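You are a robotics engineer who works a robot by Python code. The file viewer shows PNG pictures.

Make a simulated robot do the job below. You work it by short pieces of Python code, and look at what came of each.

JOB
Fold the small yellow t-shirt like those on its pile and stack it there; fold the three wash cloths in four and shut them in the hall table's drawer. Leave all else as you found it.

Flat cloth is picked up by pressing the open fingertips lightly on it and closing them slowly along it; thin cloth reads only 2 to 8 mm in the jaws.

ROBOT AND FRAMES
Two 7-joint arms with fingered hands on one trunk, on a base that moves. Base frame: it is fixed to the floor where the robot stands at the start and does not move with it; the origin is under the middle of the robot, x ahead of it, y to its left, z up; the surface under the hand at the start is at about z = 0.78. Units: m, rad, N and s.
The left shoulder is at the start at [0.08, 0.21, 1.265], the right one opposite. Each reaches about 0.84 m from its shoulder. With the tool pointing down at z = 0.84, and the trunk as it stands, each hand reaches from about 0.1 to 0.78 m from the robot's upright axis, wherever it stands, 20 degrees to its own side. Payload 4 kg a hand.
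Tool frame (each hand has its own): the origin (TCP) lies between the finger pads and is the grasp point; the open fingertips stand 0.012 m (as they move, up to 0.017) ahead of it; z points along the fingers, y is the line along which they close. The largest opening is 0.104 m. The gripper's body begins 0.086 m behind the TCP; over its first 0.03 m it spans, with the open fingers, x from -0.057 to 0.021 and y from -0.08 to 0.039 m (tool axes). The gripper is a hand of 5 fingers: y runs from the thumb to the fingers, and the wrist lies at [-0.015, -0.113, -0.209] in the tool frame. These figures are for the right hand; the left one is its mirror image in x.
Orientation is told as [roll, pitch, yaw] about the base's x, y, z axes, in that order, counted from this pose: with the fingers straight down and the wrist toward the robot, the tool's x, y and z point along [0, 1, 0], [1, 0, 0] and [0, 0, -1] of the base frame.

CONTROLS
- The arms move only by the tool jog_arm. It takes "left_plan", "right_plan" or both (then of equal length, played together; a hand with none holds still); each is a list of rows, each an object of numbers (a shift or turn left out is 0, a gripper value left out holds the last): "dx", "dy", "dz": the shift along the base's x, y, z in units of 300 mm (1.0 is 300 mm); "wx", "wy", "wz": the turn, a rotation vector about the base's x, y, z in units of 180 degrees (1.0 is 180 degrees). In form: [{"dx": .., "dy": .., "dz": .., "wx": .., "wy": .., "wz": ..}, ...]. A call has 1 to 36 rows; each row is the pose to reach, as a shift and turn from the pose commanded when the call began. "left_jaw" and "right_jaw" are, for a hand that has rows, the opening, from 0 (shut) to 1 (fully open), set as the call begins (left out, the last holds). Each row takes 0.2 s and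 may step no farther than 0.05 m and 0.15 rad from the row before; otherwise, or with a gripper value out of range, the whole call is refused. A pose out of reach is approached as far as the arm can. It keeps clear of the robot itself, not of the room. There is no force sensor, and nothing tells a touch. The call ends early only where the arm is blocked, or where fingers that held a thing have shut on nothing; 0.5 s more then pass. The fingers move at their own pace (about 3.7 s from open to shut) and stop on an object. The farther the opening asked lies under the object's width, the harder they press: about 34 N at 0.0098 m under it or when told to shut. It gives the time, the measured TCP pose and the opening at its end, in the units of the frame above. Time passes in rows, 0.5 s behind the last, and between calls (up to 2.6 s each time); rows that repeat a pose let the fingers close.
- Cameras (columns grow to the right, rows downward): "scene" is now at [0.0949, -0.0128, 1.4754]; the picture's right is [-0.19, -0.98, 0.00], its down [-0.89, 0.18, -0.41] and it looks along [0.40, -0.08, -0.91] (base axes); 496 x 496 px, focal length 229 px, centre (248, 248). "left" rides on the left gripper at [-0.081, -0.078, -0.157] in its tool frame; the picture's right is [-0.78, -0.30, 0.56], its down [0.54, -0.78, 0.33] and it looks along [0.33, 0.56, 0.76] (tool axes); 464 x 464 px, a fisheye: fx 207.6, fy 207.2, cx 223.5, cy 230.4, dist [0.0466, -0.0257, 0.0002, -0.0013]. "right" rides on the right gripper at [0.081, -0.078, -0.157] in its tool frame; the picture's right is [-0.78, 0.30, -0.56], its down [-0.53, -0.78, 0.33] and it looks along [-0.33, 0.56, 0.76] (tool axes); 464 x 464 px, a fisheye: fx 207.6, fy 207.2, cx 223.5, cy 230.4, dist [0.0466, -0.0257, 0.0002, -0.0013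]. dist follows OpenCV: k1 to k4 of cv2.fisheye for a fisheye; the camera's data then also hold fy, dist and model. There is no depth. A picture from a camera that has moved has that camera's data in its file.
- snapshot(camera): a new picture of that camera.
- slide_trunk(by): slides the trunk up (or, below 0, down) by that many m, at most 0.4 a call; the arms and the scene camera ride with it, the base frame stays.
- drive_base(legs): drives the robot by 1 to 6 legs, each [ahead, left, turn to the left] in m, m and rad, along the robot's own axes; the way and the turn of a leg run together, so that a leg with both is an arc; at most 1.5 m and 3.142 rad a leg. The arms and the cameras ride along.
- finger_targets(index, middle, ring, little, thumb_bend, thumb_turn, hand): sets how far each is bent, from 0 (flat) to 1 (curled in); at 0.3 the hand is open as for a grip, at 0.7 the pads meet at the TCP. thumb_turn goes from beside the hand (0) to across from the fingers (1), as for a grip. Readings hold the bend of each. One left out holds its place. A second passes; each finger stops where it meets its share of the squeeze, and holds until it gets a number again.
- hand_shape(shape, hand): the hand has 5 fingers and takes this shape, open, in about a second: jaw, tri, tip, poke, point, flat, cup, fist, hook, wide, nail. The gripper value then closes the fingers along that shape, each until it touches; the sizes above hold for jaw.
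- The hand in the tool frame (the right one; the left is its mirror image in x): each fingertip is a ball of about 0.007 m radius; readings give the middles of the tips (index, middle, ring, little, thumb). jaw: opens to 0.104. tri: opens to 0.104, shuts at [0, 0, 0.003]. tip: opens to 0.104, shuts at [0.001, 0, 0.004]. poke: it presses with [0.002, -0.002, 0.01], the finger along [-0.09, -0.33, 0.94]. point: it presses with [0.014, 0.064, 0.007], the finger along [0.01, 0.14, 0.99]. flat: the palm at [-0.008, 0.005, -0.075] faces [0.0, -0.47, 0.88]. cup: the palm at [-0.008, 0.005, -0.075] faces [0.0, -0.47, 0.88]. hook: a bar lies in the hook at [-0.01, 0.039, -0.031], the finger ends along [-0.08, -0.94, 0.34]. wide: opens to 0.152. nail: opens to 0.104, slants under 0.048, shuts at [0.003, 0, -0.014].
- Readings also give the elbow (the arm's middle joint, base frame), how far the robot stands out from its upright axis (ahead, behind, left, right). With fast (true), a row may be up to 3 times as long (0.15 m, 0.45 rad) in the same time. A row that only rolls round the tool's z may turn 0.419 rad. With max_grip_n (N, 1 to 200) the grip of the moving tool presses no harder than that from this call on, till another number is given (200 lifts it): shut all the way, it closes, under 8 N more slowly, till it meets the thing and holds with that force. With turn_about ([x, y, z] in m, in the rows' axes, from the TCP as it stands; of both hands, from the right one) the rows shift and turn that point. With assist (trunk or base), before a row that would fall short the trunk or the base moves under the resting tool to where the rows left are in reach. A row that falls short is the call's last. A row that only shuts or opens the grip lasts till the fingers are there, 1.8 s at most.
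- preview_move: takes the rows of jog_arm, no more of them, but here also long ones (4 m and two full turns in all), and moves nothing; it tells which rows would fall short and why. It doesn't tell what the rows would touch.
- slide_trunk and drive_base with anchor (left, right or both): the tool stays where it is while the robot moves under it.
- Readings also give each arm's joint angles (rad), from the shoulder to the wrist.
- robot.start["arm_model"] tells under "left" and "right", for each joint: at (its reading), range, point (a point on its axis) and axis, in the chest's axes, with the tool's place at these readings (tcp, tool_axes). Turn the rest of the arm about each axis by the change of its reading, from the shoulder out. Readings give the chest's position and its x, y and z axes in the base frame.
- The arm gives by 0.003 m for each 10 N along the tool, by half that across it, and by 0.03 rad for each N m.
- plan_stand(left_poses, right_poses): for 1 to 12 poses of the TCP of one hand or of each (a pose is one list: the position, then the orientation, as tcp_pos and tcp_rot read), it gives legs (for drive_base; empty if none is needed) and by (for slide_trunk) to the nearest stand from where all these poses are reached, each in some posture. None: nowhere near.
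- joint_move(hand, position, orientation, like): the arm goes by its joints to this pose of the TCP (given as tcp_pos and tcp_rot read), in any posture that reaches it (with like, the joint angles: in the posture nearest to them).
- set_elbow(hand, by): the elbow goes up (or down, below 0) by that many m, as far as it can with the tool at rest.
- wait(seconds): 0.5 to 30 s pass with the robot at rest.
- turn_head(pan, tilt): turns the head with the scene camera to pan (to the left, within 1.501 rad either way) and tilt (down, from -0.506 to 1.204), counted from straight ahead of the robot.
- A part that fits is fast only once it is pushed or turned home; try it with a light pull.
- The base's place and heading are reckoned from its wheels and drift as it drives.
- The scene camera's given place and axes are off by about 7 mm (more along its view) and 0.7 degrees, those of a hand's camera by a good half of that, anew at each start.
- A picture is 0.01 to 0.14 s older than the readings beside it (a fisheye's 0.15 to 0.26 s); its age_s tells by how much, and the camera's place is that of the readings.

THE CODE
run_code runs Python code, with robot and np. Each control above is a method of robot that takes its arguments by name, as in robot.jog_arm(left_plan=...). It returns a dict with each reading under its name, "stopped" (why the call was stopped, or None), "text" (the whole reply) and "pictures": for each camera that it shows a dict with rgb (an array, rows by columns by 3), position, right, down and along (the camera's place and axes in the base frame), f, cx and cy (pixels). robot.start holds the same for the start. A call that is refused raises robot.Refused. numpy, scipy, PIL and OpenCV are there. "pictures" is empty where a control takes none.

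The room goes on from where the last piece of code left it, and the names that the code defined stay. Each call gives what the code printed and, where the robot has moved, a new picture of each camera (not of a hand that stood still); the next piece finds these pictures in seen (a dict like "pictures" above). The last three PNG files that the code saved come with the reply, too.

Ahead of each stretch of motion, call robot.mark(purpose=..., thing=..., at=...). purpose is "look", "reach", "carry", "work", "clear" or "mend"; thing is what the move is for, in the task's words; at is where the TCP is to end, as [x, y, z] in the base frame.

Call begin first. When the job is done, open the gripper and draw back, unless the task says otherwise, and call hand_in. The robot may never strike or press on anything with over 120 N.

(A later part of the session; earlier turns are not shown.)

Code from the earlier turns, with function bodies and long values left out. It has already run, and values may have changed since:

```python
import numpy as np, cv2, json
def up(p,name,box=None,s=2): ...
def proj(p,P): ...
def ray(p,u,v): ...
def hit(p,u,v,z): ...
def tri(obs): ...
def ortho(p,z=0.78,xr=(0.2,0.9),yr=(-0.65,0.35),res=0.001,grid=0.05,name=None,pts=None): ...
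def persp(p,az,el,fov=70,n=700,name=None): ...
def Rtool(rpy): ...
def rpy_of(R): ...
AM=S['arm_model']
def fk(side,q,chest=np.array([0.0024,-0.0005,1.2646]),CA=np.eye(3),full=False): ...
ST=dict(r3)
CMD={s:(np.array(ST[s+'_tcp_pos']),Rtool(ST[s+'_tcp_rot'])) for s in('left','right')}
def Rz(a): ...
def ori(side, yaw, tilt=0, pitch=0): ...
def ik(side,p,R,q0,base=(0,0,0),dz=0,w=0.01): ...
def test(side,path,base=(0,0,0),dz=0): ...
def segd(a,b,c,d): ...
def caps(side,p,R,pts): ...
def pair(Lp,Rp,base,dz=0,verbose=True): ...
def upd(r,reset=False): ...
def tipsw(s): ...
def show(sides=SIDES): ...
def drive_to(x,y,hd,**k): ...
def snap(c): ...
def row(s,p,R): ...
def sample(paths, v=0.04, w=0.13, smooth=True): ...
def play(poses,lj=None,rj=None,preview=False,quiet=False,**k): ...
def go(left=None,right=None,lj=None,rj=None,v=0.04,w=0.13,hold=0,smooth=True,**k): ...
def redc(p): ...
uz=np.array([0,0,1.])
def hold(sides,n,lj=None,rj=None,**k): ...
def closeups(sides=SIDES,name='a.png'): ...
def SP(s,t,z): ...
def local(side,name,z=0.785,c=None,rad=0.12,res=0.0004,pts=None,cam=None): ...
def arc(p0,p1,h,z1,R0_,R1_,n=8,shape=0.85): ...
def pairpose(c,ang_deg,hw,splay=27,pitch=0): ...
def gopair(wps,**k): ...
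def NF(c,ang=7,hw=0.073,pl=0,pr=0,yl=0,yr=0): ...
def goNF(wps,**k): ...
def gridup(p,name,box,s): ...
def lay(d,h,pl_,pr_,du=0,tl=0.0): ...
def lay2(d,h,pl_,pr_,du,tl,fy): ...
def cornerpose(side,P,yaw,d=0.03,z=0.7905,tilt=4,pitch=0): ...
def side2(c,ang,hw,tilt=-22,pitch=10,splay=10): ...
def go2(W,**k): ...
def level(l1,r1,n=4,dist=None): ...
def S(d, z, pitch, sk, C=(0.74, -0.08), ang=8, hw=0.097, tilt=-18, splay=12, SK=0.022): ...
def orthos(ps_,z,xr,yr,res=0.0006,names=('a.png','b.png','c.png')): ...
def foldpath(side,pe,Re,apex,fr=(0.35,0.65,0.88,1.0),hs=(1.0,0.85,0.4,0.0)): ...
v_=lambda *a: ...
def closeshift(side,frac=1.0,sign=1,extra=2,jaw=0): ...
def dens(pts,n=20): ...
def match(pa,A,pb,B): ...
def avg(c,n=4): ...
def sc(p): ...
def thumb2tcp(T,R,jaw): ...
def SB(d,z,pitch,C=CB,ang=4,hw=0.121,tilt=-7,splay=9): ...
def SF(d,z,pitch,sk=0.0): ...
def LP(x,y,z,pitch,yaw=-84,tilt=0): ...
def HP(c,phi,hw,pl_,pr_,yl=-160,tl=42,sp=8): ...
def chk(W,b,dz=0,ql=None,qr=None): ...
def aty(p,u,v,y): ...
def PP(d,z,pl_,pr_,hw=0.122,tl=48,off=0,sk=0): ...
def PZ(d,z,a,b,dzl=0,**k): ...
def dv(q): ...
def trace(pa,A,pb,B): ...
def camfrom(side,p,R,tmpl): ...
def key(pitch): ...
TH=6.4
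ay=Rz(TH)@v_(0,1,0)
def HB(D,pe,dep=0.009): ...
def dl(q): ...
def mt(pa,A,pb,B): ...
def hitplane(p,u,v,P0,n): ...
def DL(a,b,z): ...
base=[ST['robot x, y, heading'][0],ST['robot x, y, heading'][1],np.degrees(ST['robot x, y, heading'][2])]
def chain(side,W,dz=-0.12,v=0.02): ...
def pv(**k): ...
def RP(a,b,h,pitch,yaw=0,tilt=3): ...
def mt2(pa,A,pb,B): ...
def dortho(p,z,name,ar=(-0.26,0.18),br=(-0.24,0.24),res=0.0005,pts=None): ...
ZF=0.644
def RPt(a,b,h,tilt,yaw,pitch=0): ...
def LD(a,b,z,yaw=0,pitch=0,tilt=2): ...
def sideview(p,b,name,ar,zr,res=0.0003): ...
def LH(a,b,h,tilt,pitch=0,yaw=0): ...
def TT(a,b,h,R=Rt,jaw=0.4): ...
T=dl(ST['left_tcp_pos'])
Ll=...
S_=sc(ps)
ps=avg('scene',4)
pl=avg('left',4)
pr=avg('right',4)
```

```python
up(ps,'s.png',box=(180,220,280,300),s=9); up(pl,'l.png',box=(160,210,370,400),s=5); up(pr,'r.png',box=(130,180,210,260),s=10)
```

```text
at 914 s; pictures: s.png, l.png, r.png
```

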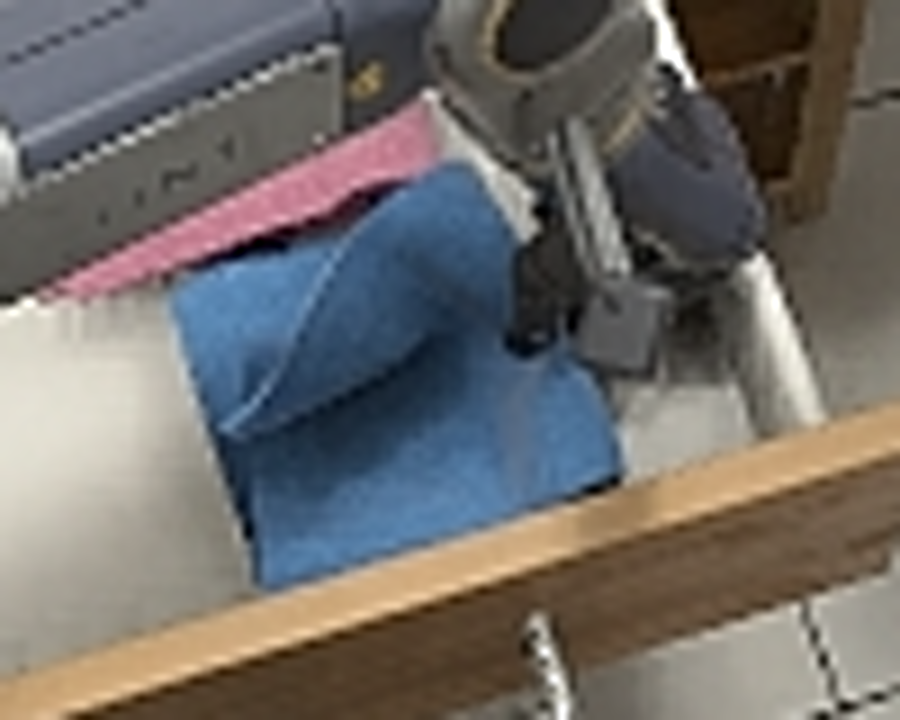

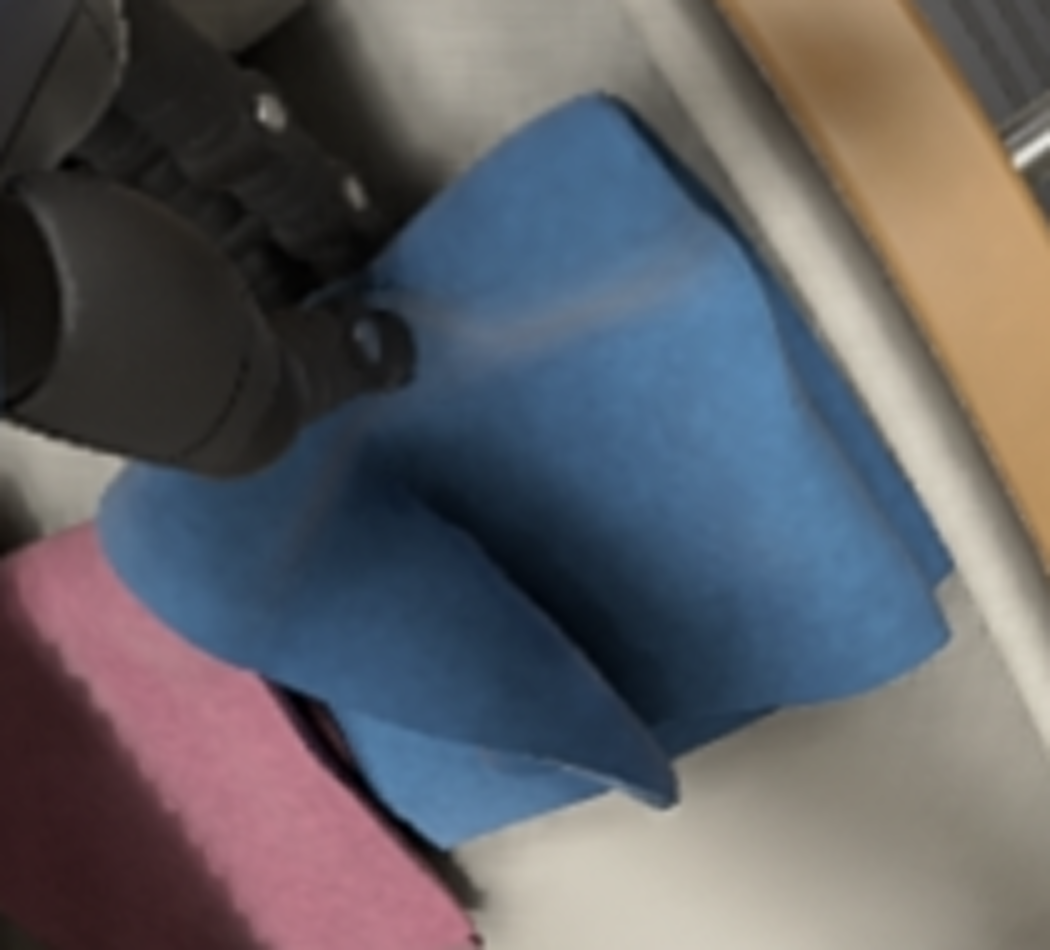

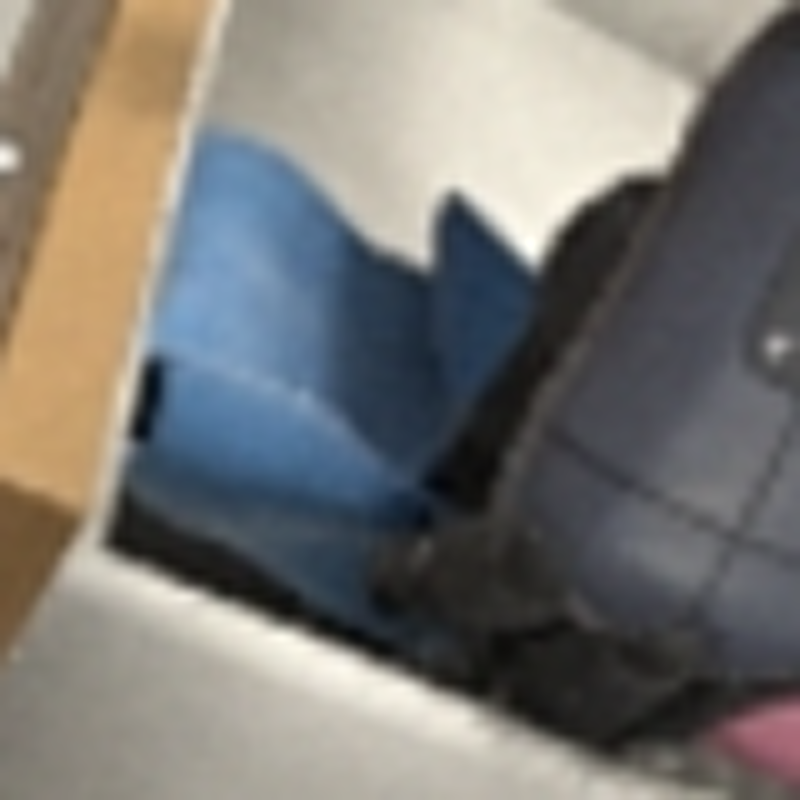

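```python
S=lambda u,v:(180+u/9-0.5+0.5/9,220+v/9-0.5+0.5/9)
L=lambda u,v:(160+u/5-0.4,210+v/5-0.4)
Rr=lambda u,v:(130+u/10-0.45,180+v/10-0.45)
for obs in [[(ps,*S(225,437)),(pl,*L(672,805))],[(ps,*S(225,437)),(pr,*Rr(452,190))],[(pl,*L(672,805)),(pr,*Rr(452,190))]]:
    X,e=tri(obs); print(np.round(dl(X)-[0,0,ZF],3),e)
print('edge')
mt2(ps,[S(260,400),S(290,340),S(315,280),S(350,230),S(400,190)],pl,[L(672,805),L(600,775),L(500,755),L(400,730),L(330,700),L(250,670),L(150,610),L(105,540)])
print('sil')
mt2(ps,[S(280,412),S(340,385),S(400,350),S(440,320)],pl,[L(672,790),L(640,715),L(560,620),L(480,545),L(410,490)])
for nm,a_,b_ in [('far low corner',S(172,290),L(450,850)),('near top corner',S(255,585),L(948,638)),('near fold corner',S(620,470),L(600,92))]:
    X,e=tri([(ps,*a_),(pl,*b_)]); print(nm,np.round(dl(X)-[0,0,ZF],3),e)
```

```text
[-0.135 -0.01   0.034] [0.0037, 0.0037]
[-0.136 -0.01   0.036] [0.0041, 0.0041]
[-0.14  -0.013  0.036] [0.0004, 0.0004]
edge
(208.44444444444443, 264.0) [271.2 362.9] [-0.117 -0.025  0.669] [0.0001, 0.0001]
(211.77777777777777, 257.3333333333333) [249.1 358. ] [-0.098 -0.041  0.671] [0.0001, 0.0001]
(214.55555555555554, 250.66666666666666) [227.1 350.2] [-0.072 -0.056  0.662] [0.0001, 0.0001]
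(218.44444444444443, 245.1111111111111) [208.5 343. ] [-0.057 -0.074  0.666] [0.0002, 0.0002]
(224.0, 240.66666666666666) [191.7 332.9] [-0.052 -0.096  0.676] [0.0002, 0.0002]
len 0.104
sil
(210.66666666666666, 265.3333333333333) [258.1 321. ] [-0.045 -0.024  0.493] [0.0002, 0.0002]
(217.33333333333331, 262.3333333333333) [250.4 314.5] [-0.06  -0.053  0.536] [0.0002, 0.0002]
(224.0, 258.44444444444446) [241.6 307.6] [-0.074 -0.08   0.581] [0.0018, 0.0018]
(228.44444444444443, 255.1111111111111) [241.6 307.6] [-0.106 -0.095  0.653] [0.0072, 0.0072]
len 0.189
far low corner [-0.061 -0.001  0.009] [0.0059, 0.0059]
near top corner [-0.194 -0.011  0.026] [0.01, 0.01]
near fold corner [-0.205 -0.138  0.084] [0.0043, 0.0043]
at 914 s; pictures: none, as the robot has not moved
```

```python
p0,Rl=CMD['left']
robot.mark(purpose='clear',thing='blue wash cloth',at=list(DL(-0.14,-0.09,ZF+0.10)))
W=[]
for i in range(1,9):
    f=i/8
    W.append((p0-Rl[:,1]*0.022*f-uz*0.010*f,Rl))
pe=W[-1][0]
W+=[(pe+uz*0.012+ay*0.003,Rl),(pe+uz*0.035+ay*0.012,Rl)]
W+=[LH(-0.14,-0.098,0.10,1,-21,-88),LH(-0.14,-0.09,0.115,1,-17,-84)]
r=play({'left':W},lj=0.42)
ps=avg('scene',3); pl=avg('left',3)
up(ps,'s.png',box=(180,220,280,300),s=9); up(pl,'l.png',box=(140,190,370,400),s=4)
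```

```text
t 916.7 stopped None base [-0.2371, -0.3268, 0.096] chest z 1.1456
  left [ 0.1558 -0.3359  0.7585] dev mm [-0.1 -0.9 -0.5] rot dev [-0.006 -0.    -0.004] open 0.0451 tip bottom z [0.7389 0.7404 0.7436 0.7543 0.757 ] elb [ 0.04 -0.01  0.96]
at 917 s; pictures: scene, left, s.png, l.png
```

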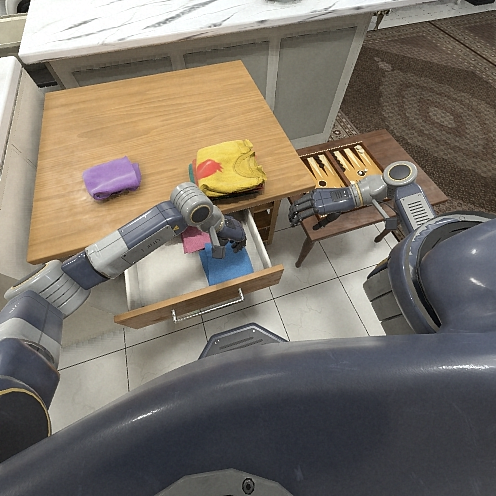

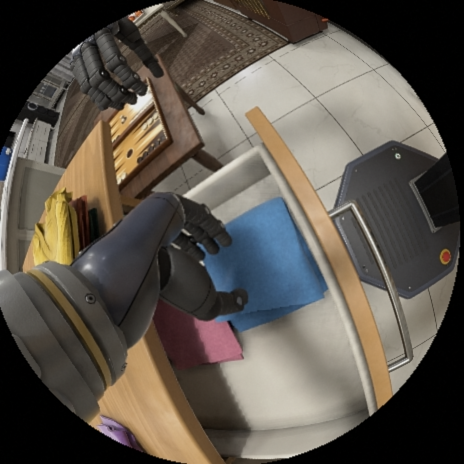

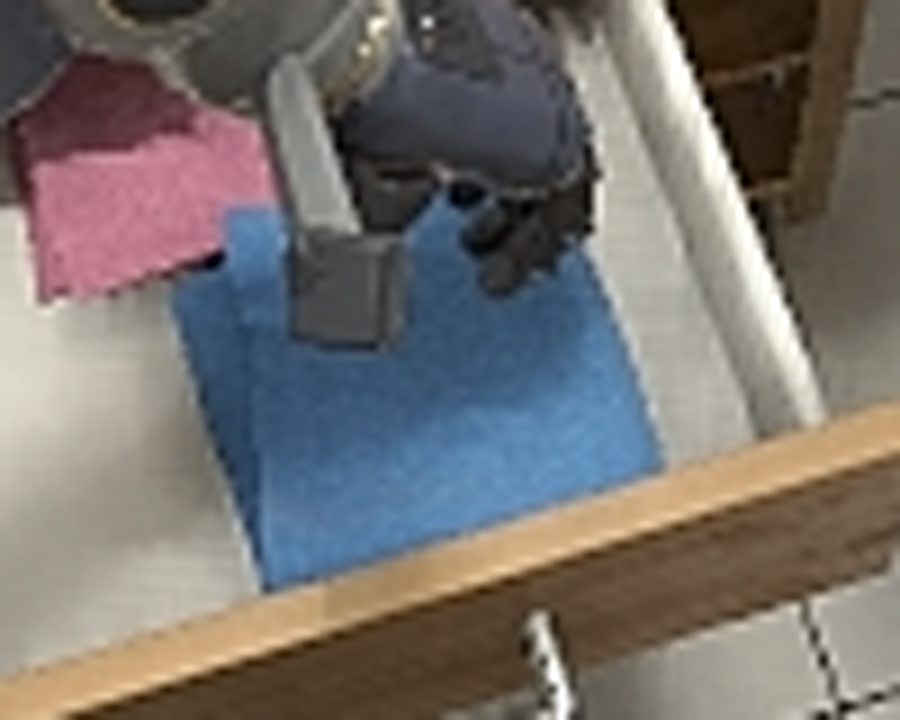

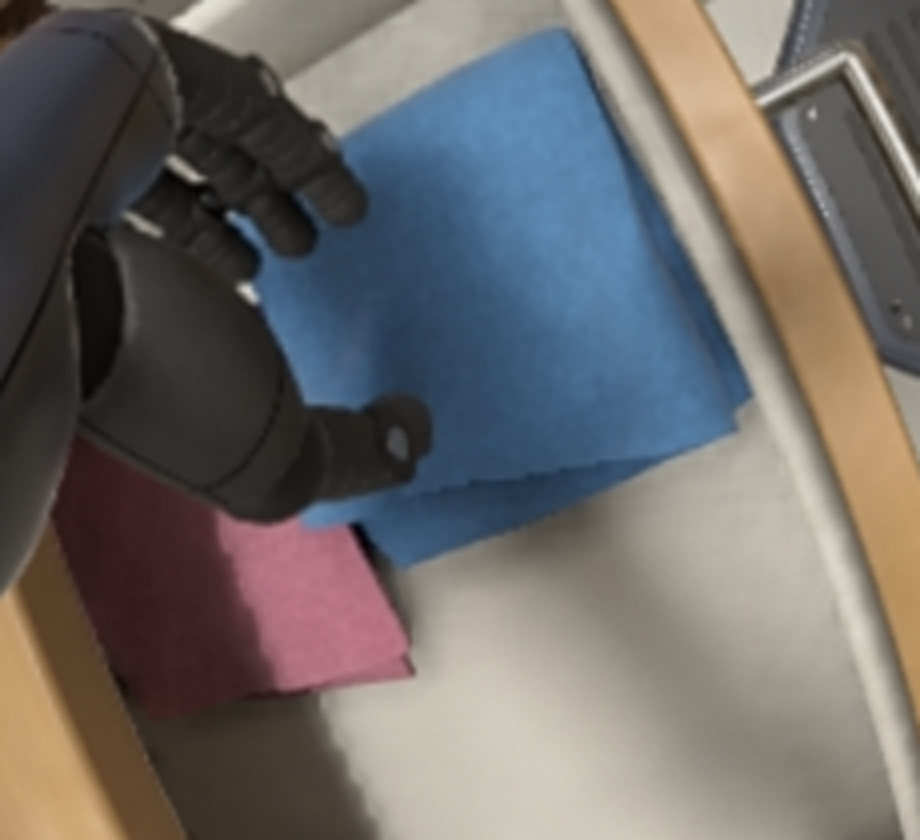

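```python
ps=avg('scene',8)
up(ps,'s.png',box=(70,145,155,215),s=11)
dortho(ps,0.795,'o.png',ar=(0.08,0.34),br=(0.05,0.33),res=0.0004)
dortho(pl,ZF+0.01,'o2.png',ar=(-0.26,0.18),br=(-0.24,0.24),res=0.0006)
```

```text
at 917 s; pictures: s.png, o.png, o2.png
```

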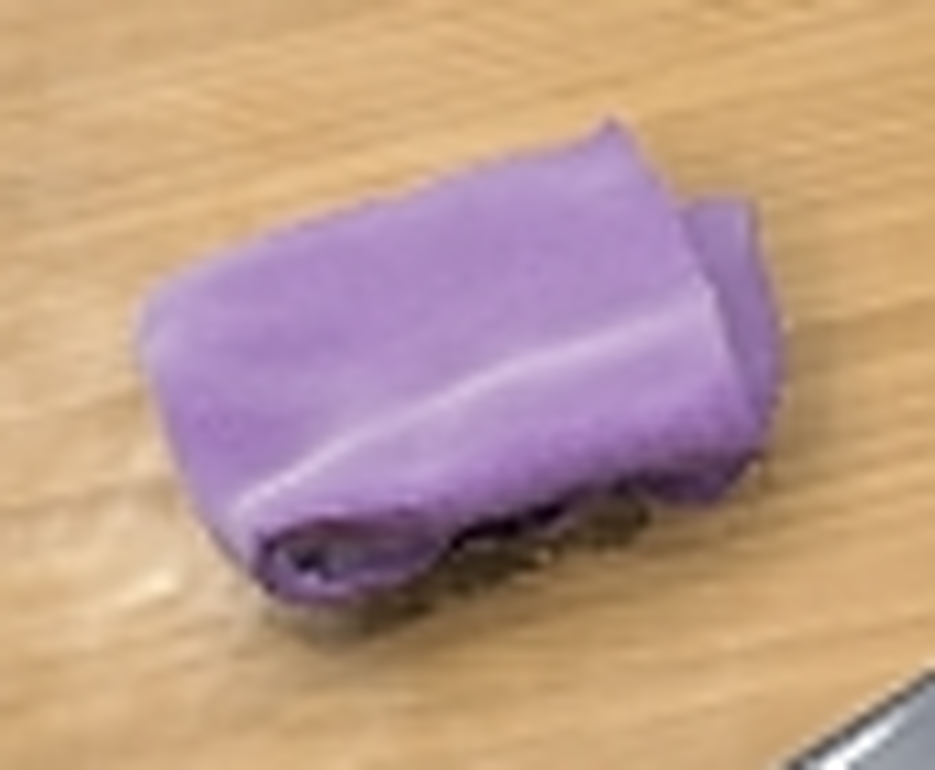

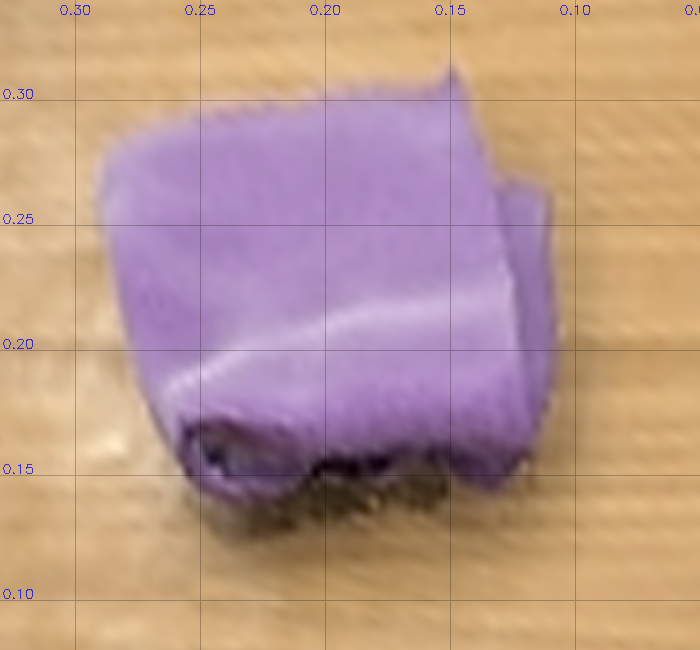

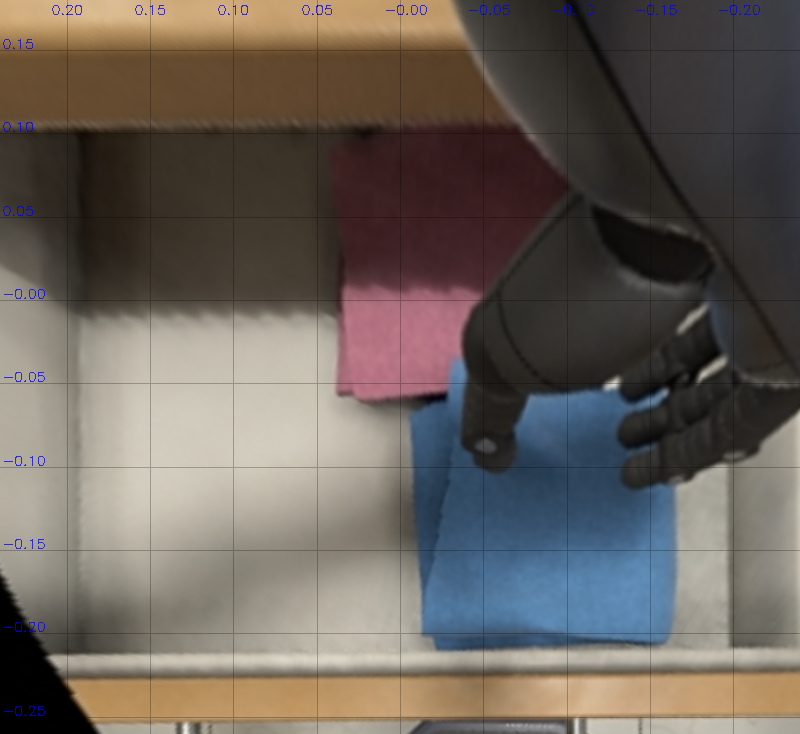

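```python
print(ST['stands out'], ST['trunk travel left (down, up)'], ST['left_joint angles'])
for yaw,pitch,tilt in [(-75,0,1),(-75,-10,1),(-75,-10,-8),(-65,-10,0),(-60,0,0),(-75,-20,0)]:
    print(yaw,pitch,tilt,end=' : ')
    pv(left=[LD(-0.11,0.02,0.86,-80,-10,1),LD(0.10,0.21,0.89,yaw,pitch,tilt),LD(0.205,0.245,0.85,yaw,pitch,tilt),LD(0.205,0.245,0.80,yaw,pitch,tilt)])
```

```text
[0.46, 0.27, 0.35, 0.52] [-0.521, 0.319] [0.243, 0.892, -1.429, 1.527, -2.187, 1.306, 2.882]
-75 0 1 : 18 left hand would fall short: row 15, 16, 17, 18 (row 15: joint 4 at its end (1 is at the shoulder); short by 0.029 m and 0.0 rad; no clear posture reaches the last pose from here; it does with the base 0.2 m ahead and 0.0 to the le
-75 -10 1 : 18 left hand would fall short: row 15, 16, 17, 18 (row 15: joint 4 at its end (1 is at the shoulder); short by 0.027 m and 0.0 rad; no clear posture reaches the last pose from here; it does with the base 0.2 m ahead and 0.0 to the le
-75 -10 -8 : 18 left hand would fall short: row 14, 15, 16, 17, 18 (row 14: joint 4 at its end (1 is at the shoulder); short by 0.021 m and 0.0 rad; no clear posture reaches the last pose from here; it does with the base 0.2 m ahead and 0.0 to th
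-65 -10 0 : 18 left hand would fall short: row 15, 16, 17, 18 (row 15: joint 4 at its end (1 is at the shoulder); short by 0.018 m and 0.0 rad; no clear posture reaches the last pose from here; it does with the base 0.1 m ahead and 0.0 to the le
-60 0 0 : 18 left hand would fall short: row 16, 17, 18 (row 16: joint 4 at its end (1 is at the shoulder); short by 0.034 m and 0.0 rad; no clear posture reaches the last pose from here; it does with the base 0.1 m ahead and 0.0 to the left; 
-75 -20 0 : 18 left hand would fall short: row 15, 16, 17, 18 (row 15: joint 4 at its end (1 is at the shoulder); short by 0.034 m and 0.0 rad; no clear posture reaches the last pose from here; it does with the base 0.2 m ahead and 0.0 to the le
at 917 s; pictures: scene
```

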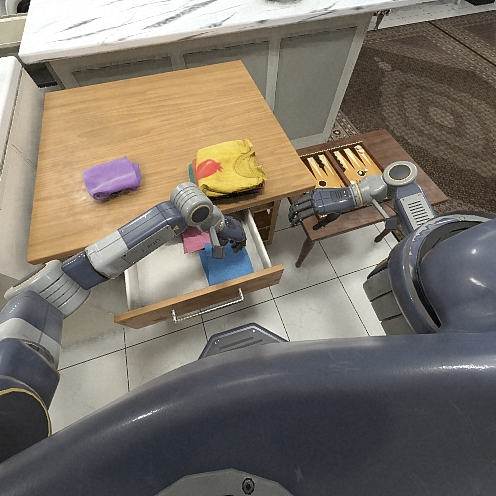

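```python
q0=np.array(ST['left_joint angles'])
print(AM['left']['range'])
tg={'pinch':LD(0.205,0.245,0.798,-75,0,1),'above':LD(0.19,0.24,0.88,-75,0,1),'lift':LD(0.10,0.20,0.96,-80,0,1),'lay0':LH(-0.135,0.02,0.17,1,10,-90),'lay1':LH(-0.135,0.135,0.04,1,10,-90),'hb':HB(0.26,20)}
for bx,by,hd in [(0,0,5.5),(0.06,0.0,5.5),(0.08,0.01,5.5),(0.05,0,-3),(0.04,0.02,-8)]:
    b_=(base[0]+bx,base[1]+by,hd); q=q0.copy(); print(b_)
    for k,(p,R) in tg.items():
        q,e,a,pts=ik('left',p,R,q,b_,-0.12); print('  ',k,q.round(2),round(e,3),round(a,3))
print(dl(np.array([base[0],base[1],0])))
```

```text
[[-1.8675, 1.8675], [-1.15192, 2.16421], [-2.56563, 2.56563], [0.03491, 2.56563], [-2.86234, 2.86234], [-2.00713, 2.00713], [-3.00197, 3.00197]]
(-0.2371, -0.3268, 5.5)
   pinch [ 0.33  1.32 -0.86  0.08 -1.64  1.21  1.43] 0.034 0.192
   above [ 0.33  1.45 -0.87  0.08 -1.64  1.38  1.51] 0.021 0.125
   lift [ 0.51  1.41 -0.88  0.62 -1.6   1.66  1.83] 0.0 0.0
   lay0 [ 0.92  0.58 -1.25  1.74 -1.86  1.45  2.12] 0.0 0.0
   lay1 [ 1.25  0.47 -1.33  1.37 -1.86  1.48  1.53] 0.0 0.0
   hb [ 1.82  0.71 -2.52  1.77 -2.14  0.31  2.95] 0.087 0.719
(-0.1771, -0.3268, 5.5)
   pinch [ 0.37  1.32 -0.87  0.08 -1.63  1.36  1.41] 0.01 0.061
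   above [ 0.41  1.42 -0.87  0.18 -1.64  1.53  1.54] 0.0 0.0
   lift [ 0.7   1.28 -0.88  1.02 -1.6   1.7   2.  ] 0.0 0.0
   lay0 [ 1.26  0.63 -1.62  1.95 -1.83  1.35  2.18] 0.0 0.0
   lay1 [ 1.63  0.62 -1.83  1.55 -1.71  1.33  1.54] 0.0 0.0
   hb [ 1.82  0.81 -2.52  1.86 -2.06  0.44  2.95] 0.108 0.813
(-0.15710000000000002, -0.31679999999999997, 5.5)
   pinch [ 0.37  1.31 -0.87  0.08 -1.63  1.4   1.41] 0.001 0.007
   above [ 0.53  1.31 -0.89  0.5  -1.65  1.53  1.7 ] 0.0 0.0
   lift [ 0.75  1.24 -0.89  1.15 -1.6   1.71  2.07] 0.0 0.0
   lay0 [ 1.32  0.68 -1.75  2.02 -1.83  1.26  2.24] 0.0 0.0
   lay1 [ 1.7   0.69 -1.98  1.62 -1.65  1.24  1.56] 0.0 0.0
   hb [ 1.82  0.81 -2.52  1.88 -2.06  0.5   2.95] 0.117 0.857
(-0.1871, -0.3268, -3)
   pinch [ 0.55  1.31 -0.87  0.08 -1.64  1.41  1.39] 0.004 0.026
   above [ 0.68  1.34 -0.88  0.41 -1.65  1.55  1.63] 0.0 0.0
   lift [ 0.92  1.25 -0.88  1.11 -1.59  1.73  2.02] 0.0 0.0
   lay0 [ 1.54  0.7  -1.75  2.02 -1.78  1.3   2.17] 0.0 0.0
   lay1 [ 1.82  0.78 -1.99  1.59 -1.55  1.2   1.51] 0.0 0.0
   hb [ 1.82  0.92 -2.52  1.85 -1.92  0.35  2.95] 0.112 0.867
(-0.1971, -0.30679999999999996, -8)
   pinch [ 0.65  1.29 -0.87  0.13 -1.64  1.42  1.42] 0.0 0.001
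   above [ 0.8   1.3  -0.88  0.54 -1.66  1.55  1.7 ] 0.0 0.0
   lift [ 1.02  1.22 -0.88  1.18 -1.6   1.73  2.06] 0.0 0.0
   lay0 [ 1.62  0.71 -1.8   2.05 -1.8   1.25  2.21] 0.0 0.0
   lay1 [ 1.82  0.93 -2.13  1.63 -1.39  1.    1.52] 0.0 0.0
   hb [ 1.82  0.91 -2.52  1.82 -1.88  0.32  2.95] 0.116 0.91
[-0.53  -0.038  0.   ]
at 917 s; pictures: none, as the robot has not moved
```

```python
pr=avg('right',3); print(dl(np.array(pr['position'])))
sideview(pr,-0.038,'v.png',ar=(-0.65,-0.15),zr=(0.2,1.1),res=0.001)
up(pr,'r.png',s=2)
```

```text
[-0.27  -0.437  0.927]
at 917 s; pictures: v.png, r.png
```

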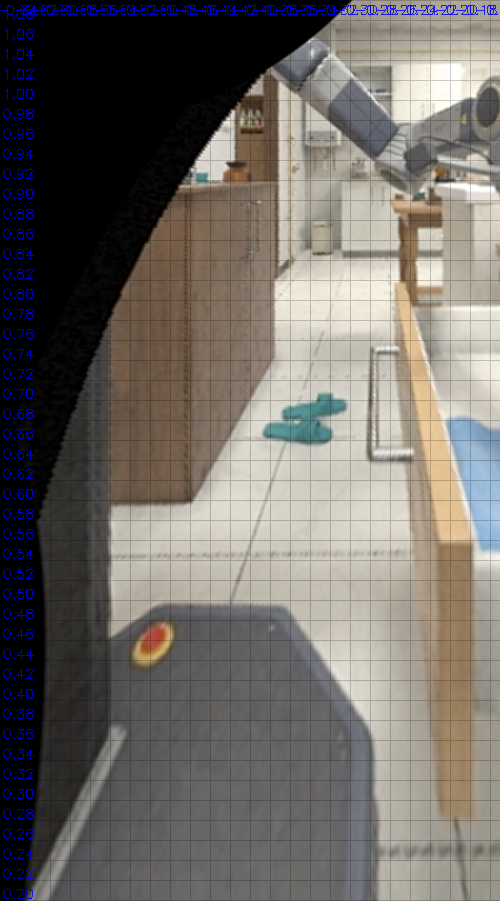

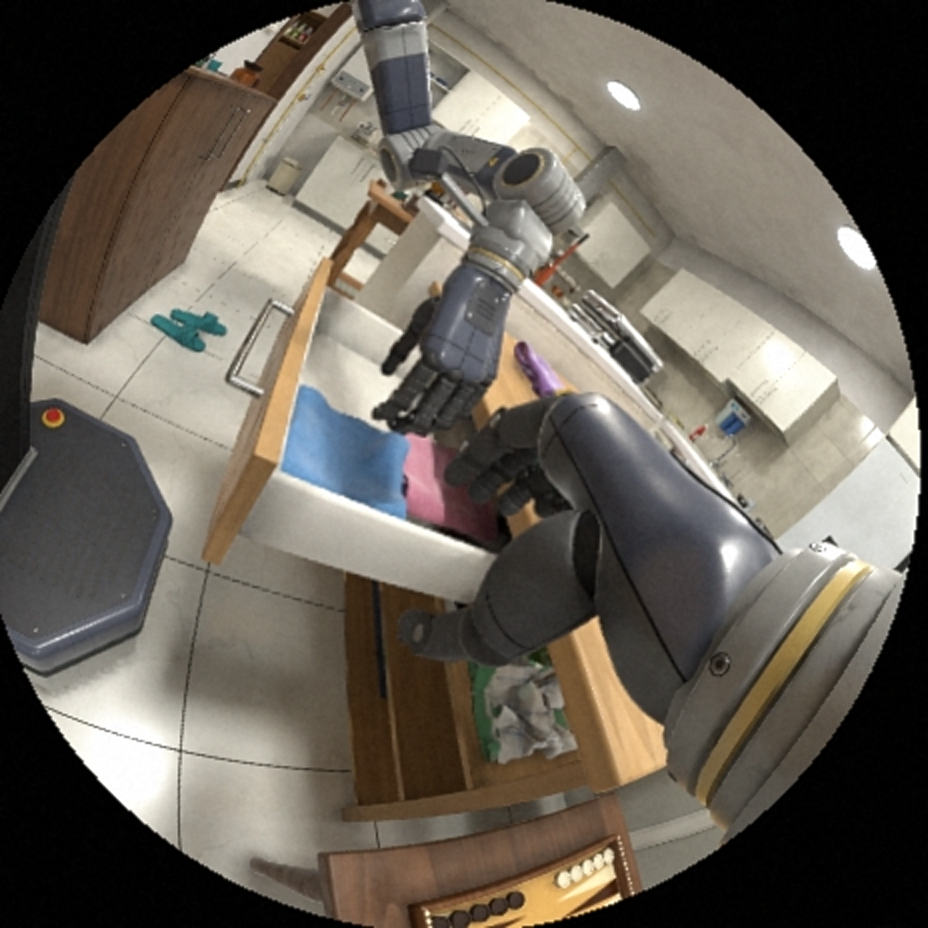

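```python
robot.mark(purpose='reach',thing='purple wash cloth',at=list(DL(0.175,0.215,0.885)))
W=[LD(-0.125,-0.02,0.85,-82,-10,1),LD(-0.04,0.12,0.895,-78,-3,1),LD(0.075,0.215,0.885,-75,0,1)]
pv(left=W)
r=go(left=W,lj=0.5)
pA=avg('left',3)
r=drive_to(base[0]+0.10*np.cos(np.radians(TH)),base[1]+0.10*np.sin(np.radians(TH)),5.5)
b_=ST['robot x, y, heading']; base=[b_[0],b_[1],np.degrees(b_[2])]; print(base, dl(CMD['left'][0]))
pB=avg('left',3); ps=avg('scene',4)
up(pA,'a.png',s=2); up(pB,'b.png',s=2)
```

```text
13 every row is in reach
t 919.4 stopped None base [-0.2371, -0.3268, 0.096] chest z 1.1456
  left [ 0.3357 -0.0085  0.8848] dev mm [ 0.1 -0.5 -0.2] rot dev [-0.002  0.001 -0.004] open 0.0521 tip bottom z [0.874  0.8736 0.8783 0.8898 0.8747] elb [0.01 0.1  1.03]
t 921.2 stopped None base [-0.1354, -0.3147, 0.1] chest z 1.1456
  left [0.4337 0.0029 0.8844] dev mm [0. 0. 0.] rot dev [0. 0. 0.] open 0.0521 tip bottom z [0.8735 0.8732 0.8779 0.8894 0.8744] elb [0.11 0.11 1.03]
  right [ 0.2608 -0.555   0.8185] dev mm [0. 0. 0.] rot dev [0. 0. 0.] open 0.0629 tip bottom z [0.8251 0.8244 0.8286 0.8406 0.7918] elb [-0.05 -0.73  0.94]
[-0.1354, -0.3147, np.float64(5.729577951308233)] [0.174 0.215 0.884]
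at 921 s; pictures: scene, right, left, a.png, b.png
```

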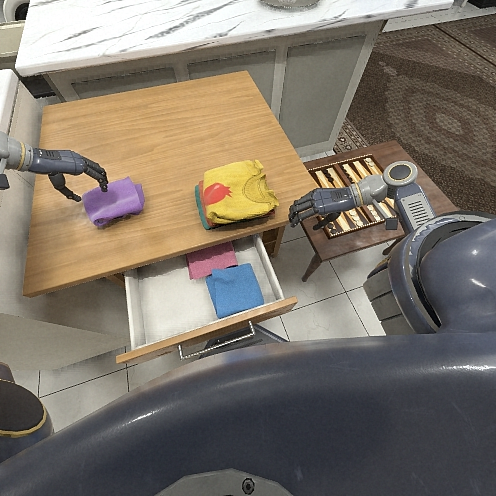

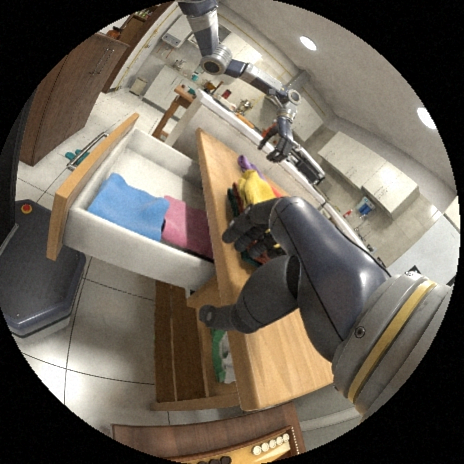

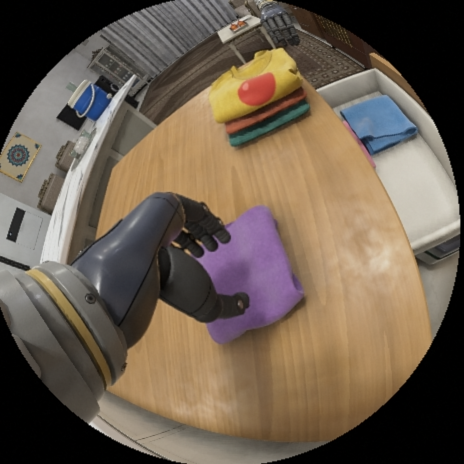

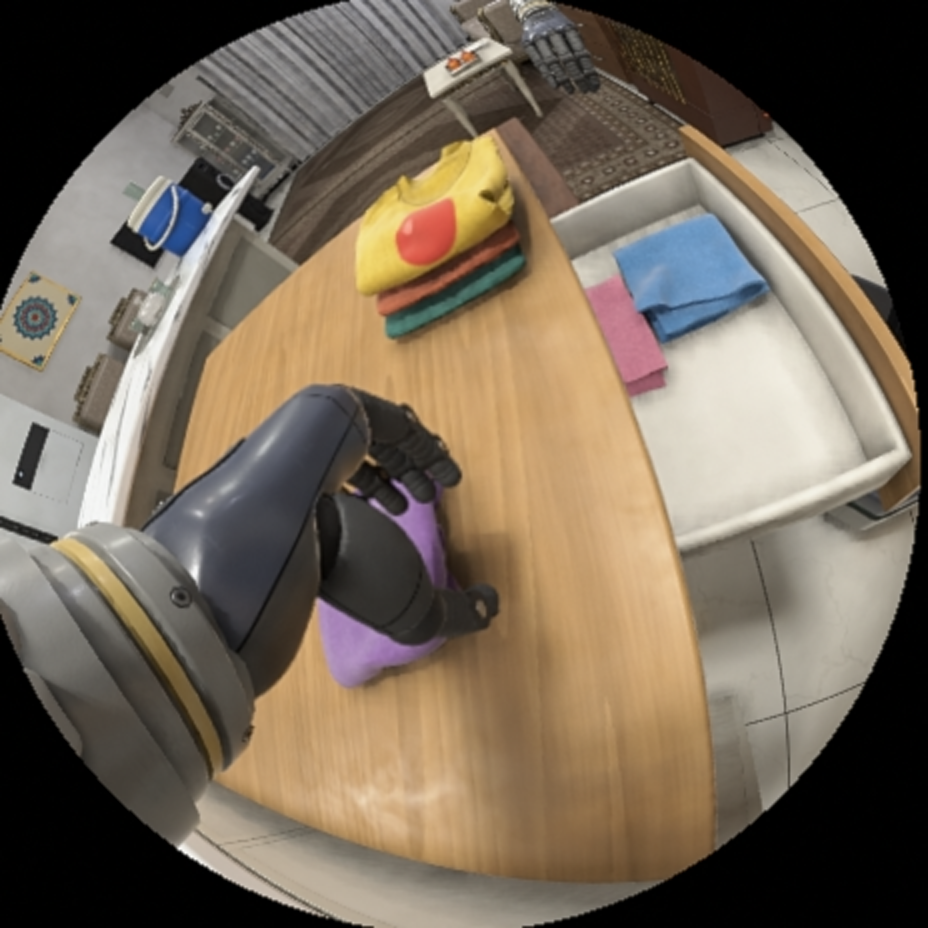

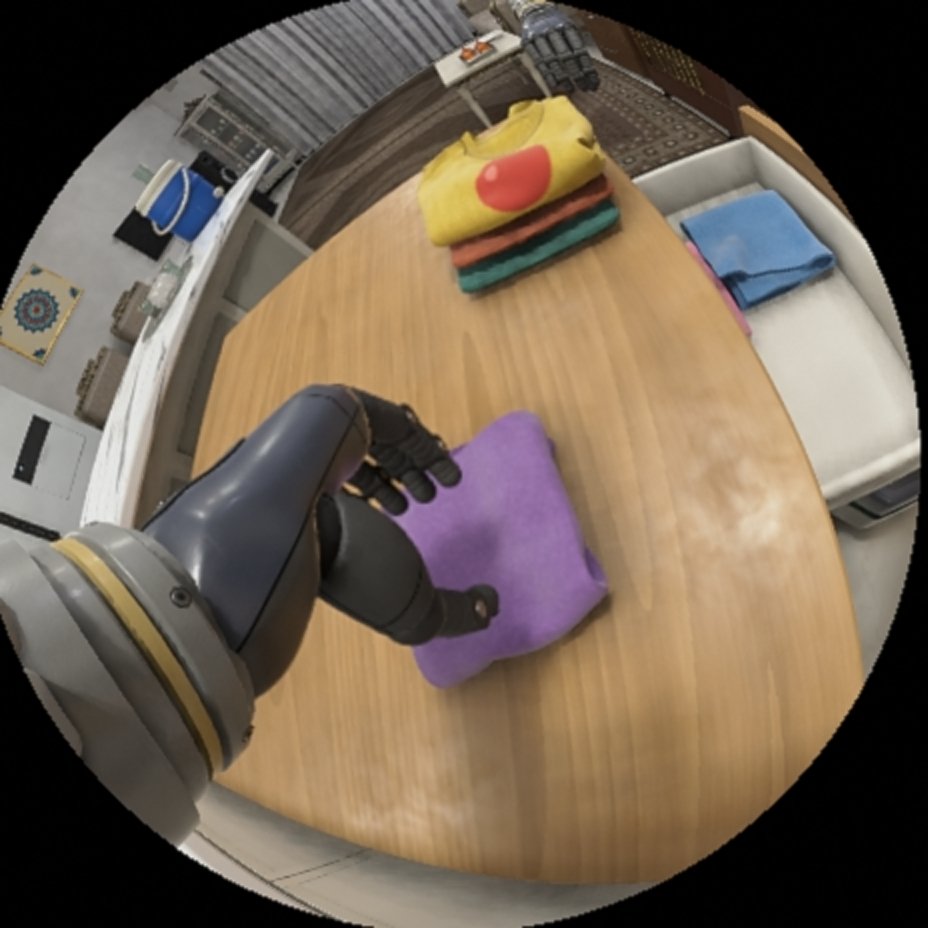

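```python
ps=avg('scene',8)
up(ps,'s.png',box=(70,165,155,235),s=11)
dortho(pB,0.795,'o.png',ar=(0.08,0.34),br=(0.05,0.33),res=0.0004,pts=tipsw('left'))
dortho(ps,ZF+0.01,'o2.png',res=0.0006)
```

```text
at 921 s; pictures: s.png, o.png, o2.png
```

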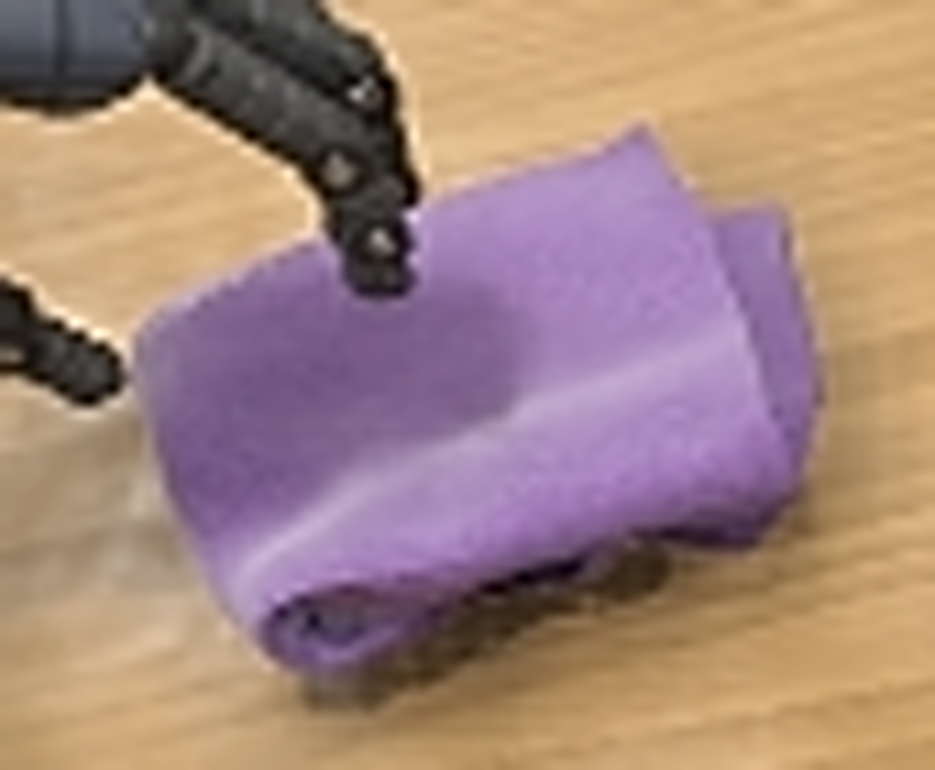

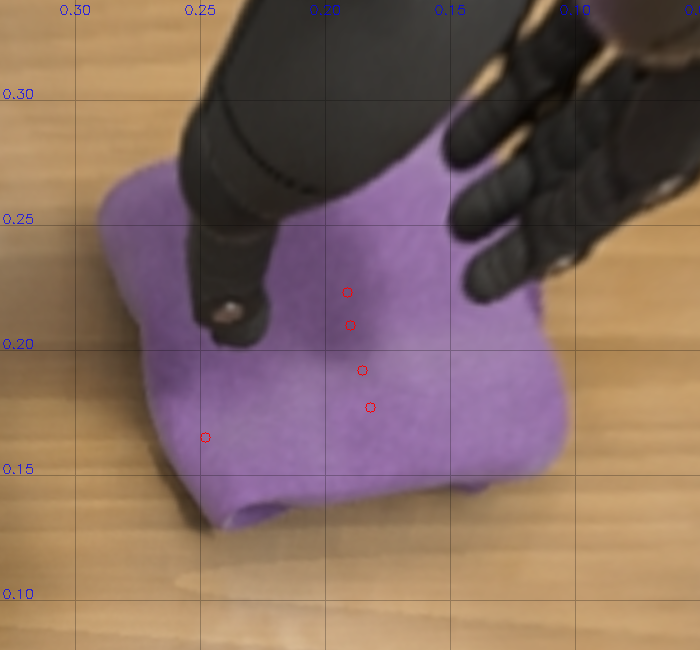

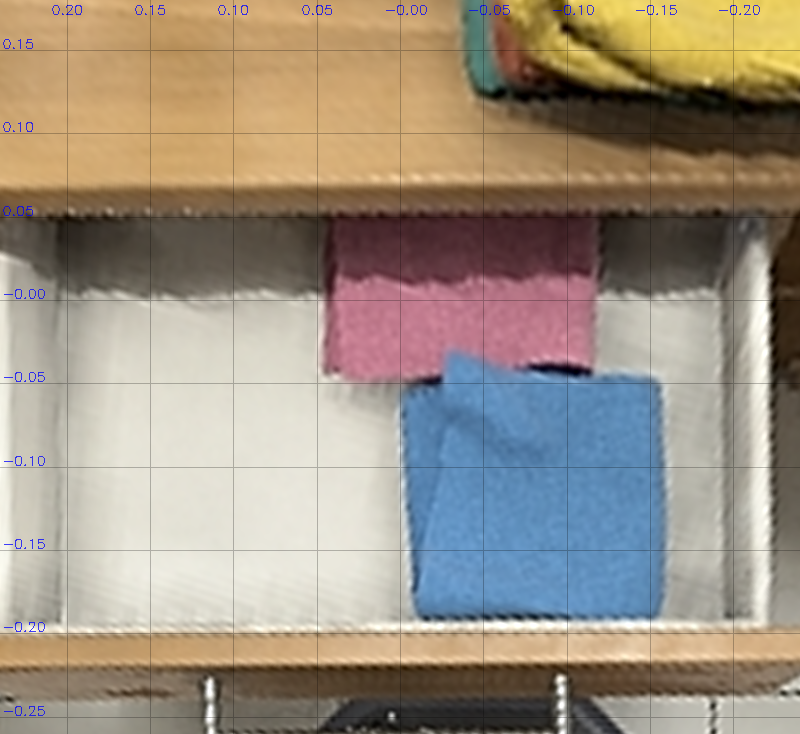

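```python
G=(0.200,0.259); yw=-74
W=[LD(G[0]-0.004,G[1]-0.006,0.848,yw,0,1),LD(*G,0.822,yw,0,1)]
pv(left=W+[LD(*G,0.7985,yw,0,1)])
robot.mark(purpose='reach',thing='purple wash cloth',at=list(DL(*G,0.7985)))
P=sample({'left':W},0.025,0.1,True)['left']+[LD(*G,z,yw,0,1) for z in (0.811,0.803,0.7985,0.7985)]
r=play({'left':P},lj=0.54)
print([np.round(dl(t),3) for t in tipsw('left')])
pl=avg('left',3); up(pl,'l.png',box=(130,150,350,370),s=4); ps=avg('scene',4); up(ps,'s.png',box=(60,165,155,235),s=10)
```

```text
4 every row is in reach
t 923.3 stopped None base [-0.1355, -0.3147, 0.1] chest z 1.1456
  left [0.4553 0.0498 0.802 ] dev mm [0.4 0.1 3.5] rot dev [-0.007 -0.009 -0.002] open 0.0552 tip bottom z [0.7918 0.7915 0.7961 0.8087 0.792 ] elb [0.13 0.09 1.03]
[array([0.204, 0.225, 0.799]), array([0.221, 0.228, 0.799]), array([0.237, 0.233, 0.803]), array([0.25 , 0.234, 0.816]), array([0.191, 0.294, 0.799])]
at 923 s; pictures: scene, left, l.png, s.png
```

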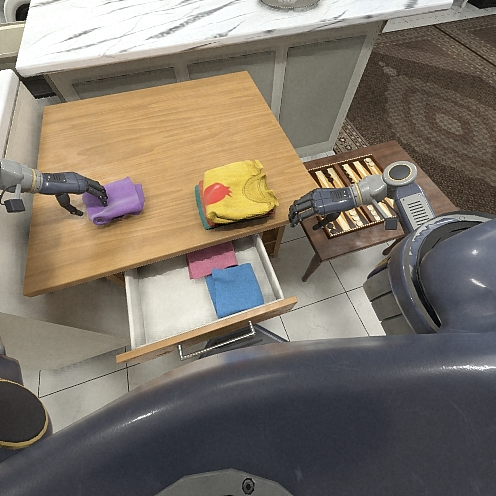

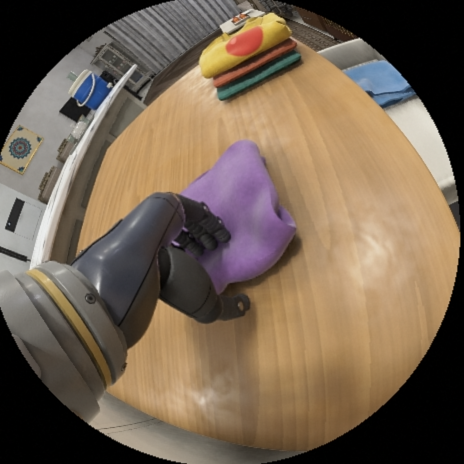

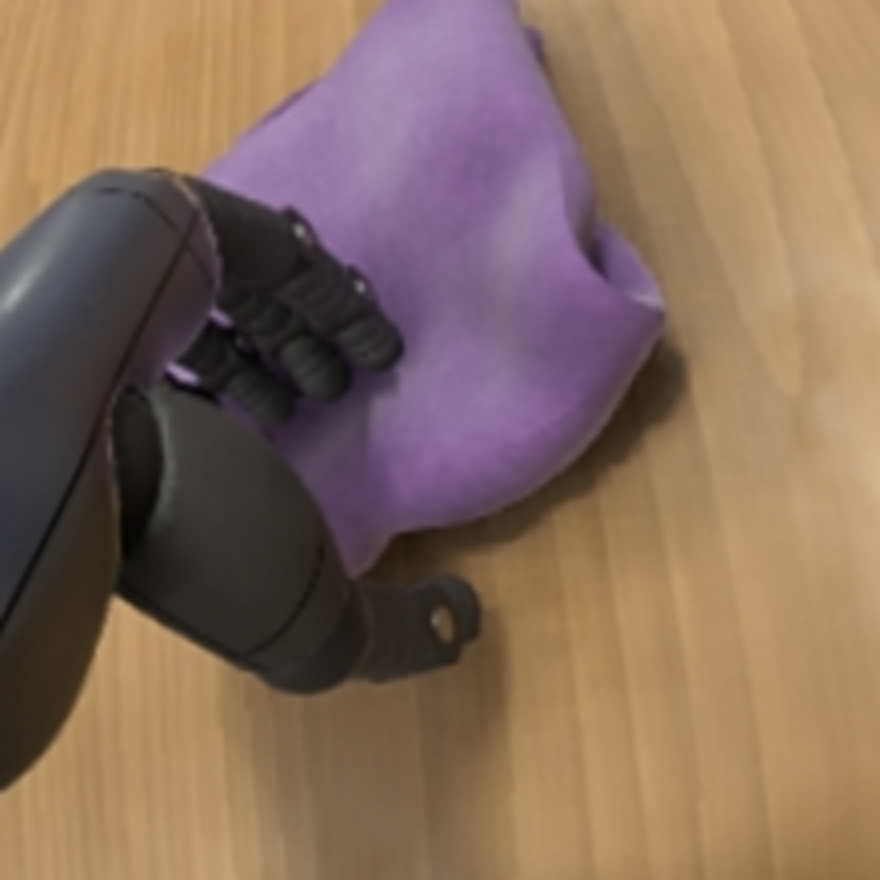

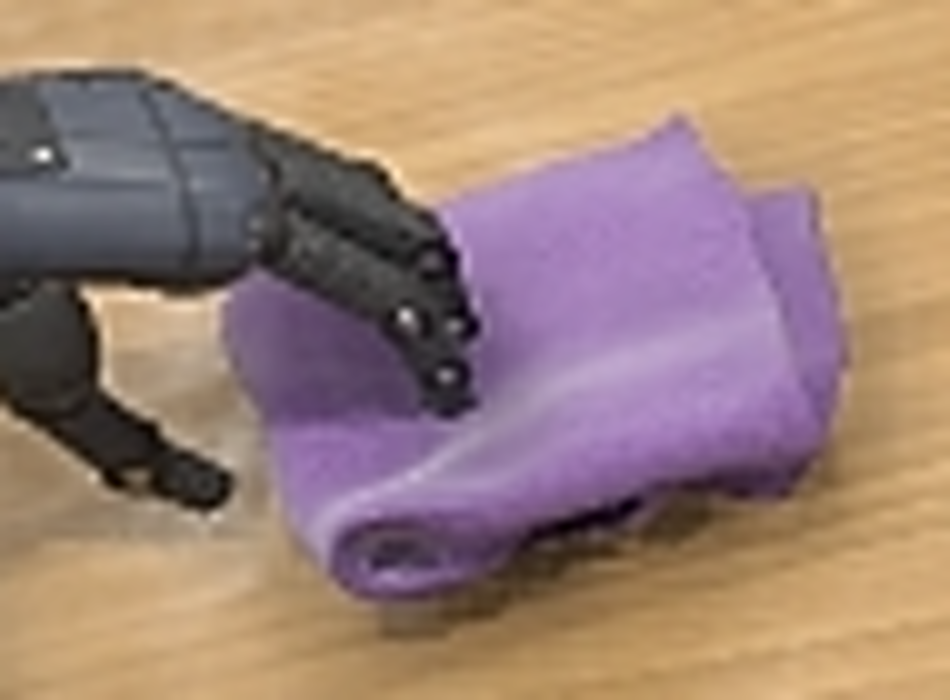

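```python
robot.mark(purpose='reach',thing='purple wash cloth',at=list(DL(*G,0.797)))
P=[]
for i in range(1,11):
    yf=0.035-(0.035-0.010)*i/10; pt=min(8,4*i)
    P.append(LD(*G,0.7985-yf*np.sin(np.radians(pt)),yw,pt,1))
P.append(P[-1])
r=play({'left':P},lj=0.0)
print(np.round(ST['left_fingertips'],3))
pl=avg('left',3); up(pl,'l.png',box=(130,130,350,350),s=4); ps=avg('scene',4); up(ps,'s.png',box=(60,165,155,235),s=10)
```

```text
t 926.0 stopped None base [-0.1355, -0.3147, 0.1] chest z 1.1456
  left [0.4568 0.0486 0.8014] dev mm [ 1.9 -1.1  4.3] rot dev [-0.004 -0.009 -0.002] open 0.0067 tip bottom z [0.792  0.7922 0.7946 0.8081 0.7909] elb [0.13 0.08 1.03]
[[-0.012  0.01   0.004]
 [ 0.012  0.01   0.004]
 [ 0.028  0.005  0.001]
 [ 0.042  0.006 -0.012]
 [-0.001 -0.009  0.002]]
at 927 s; pictures: scene, left, l.png, s.png
```

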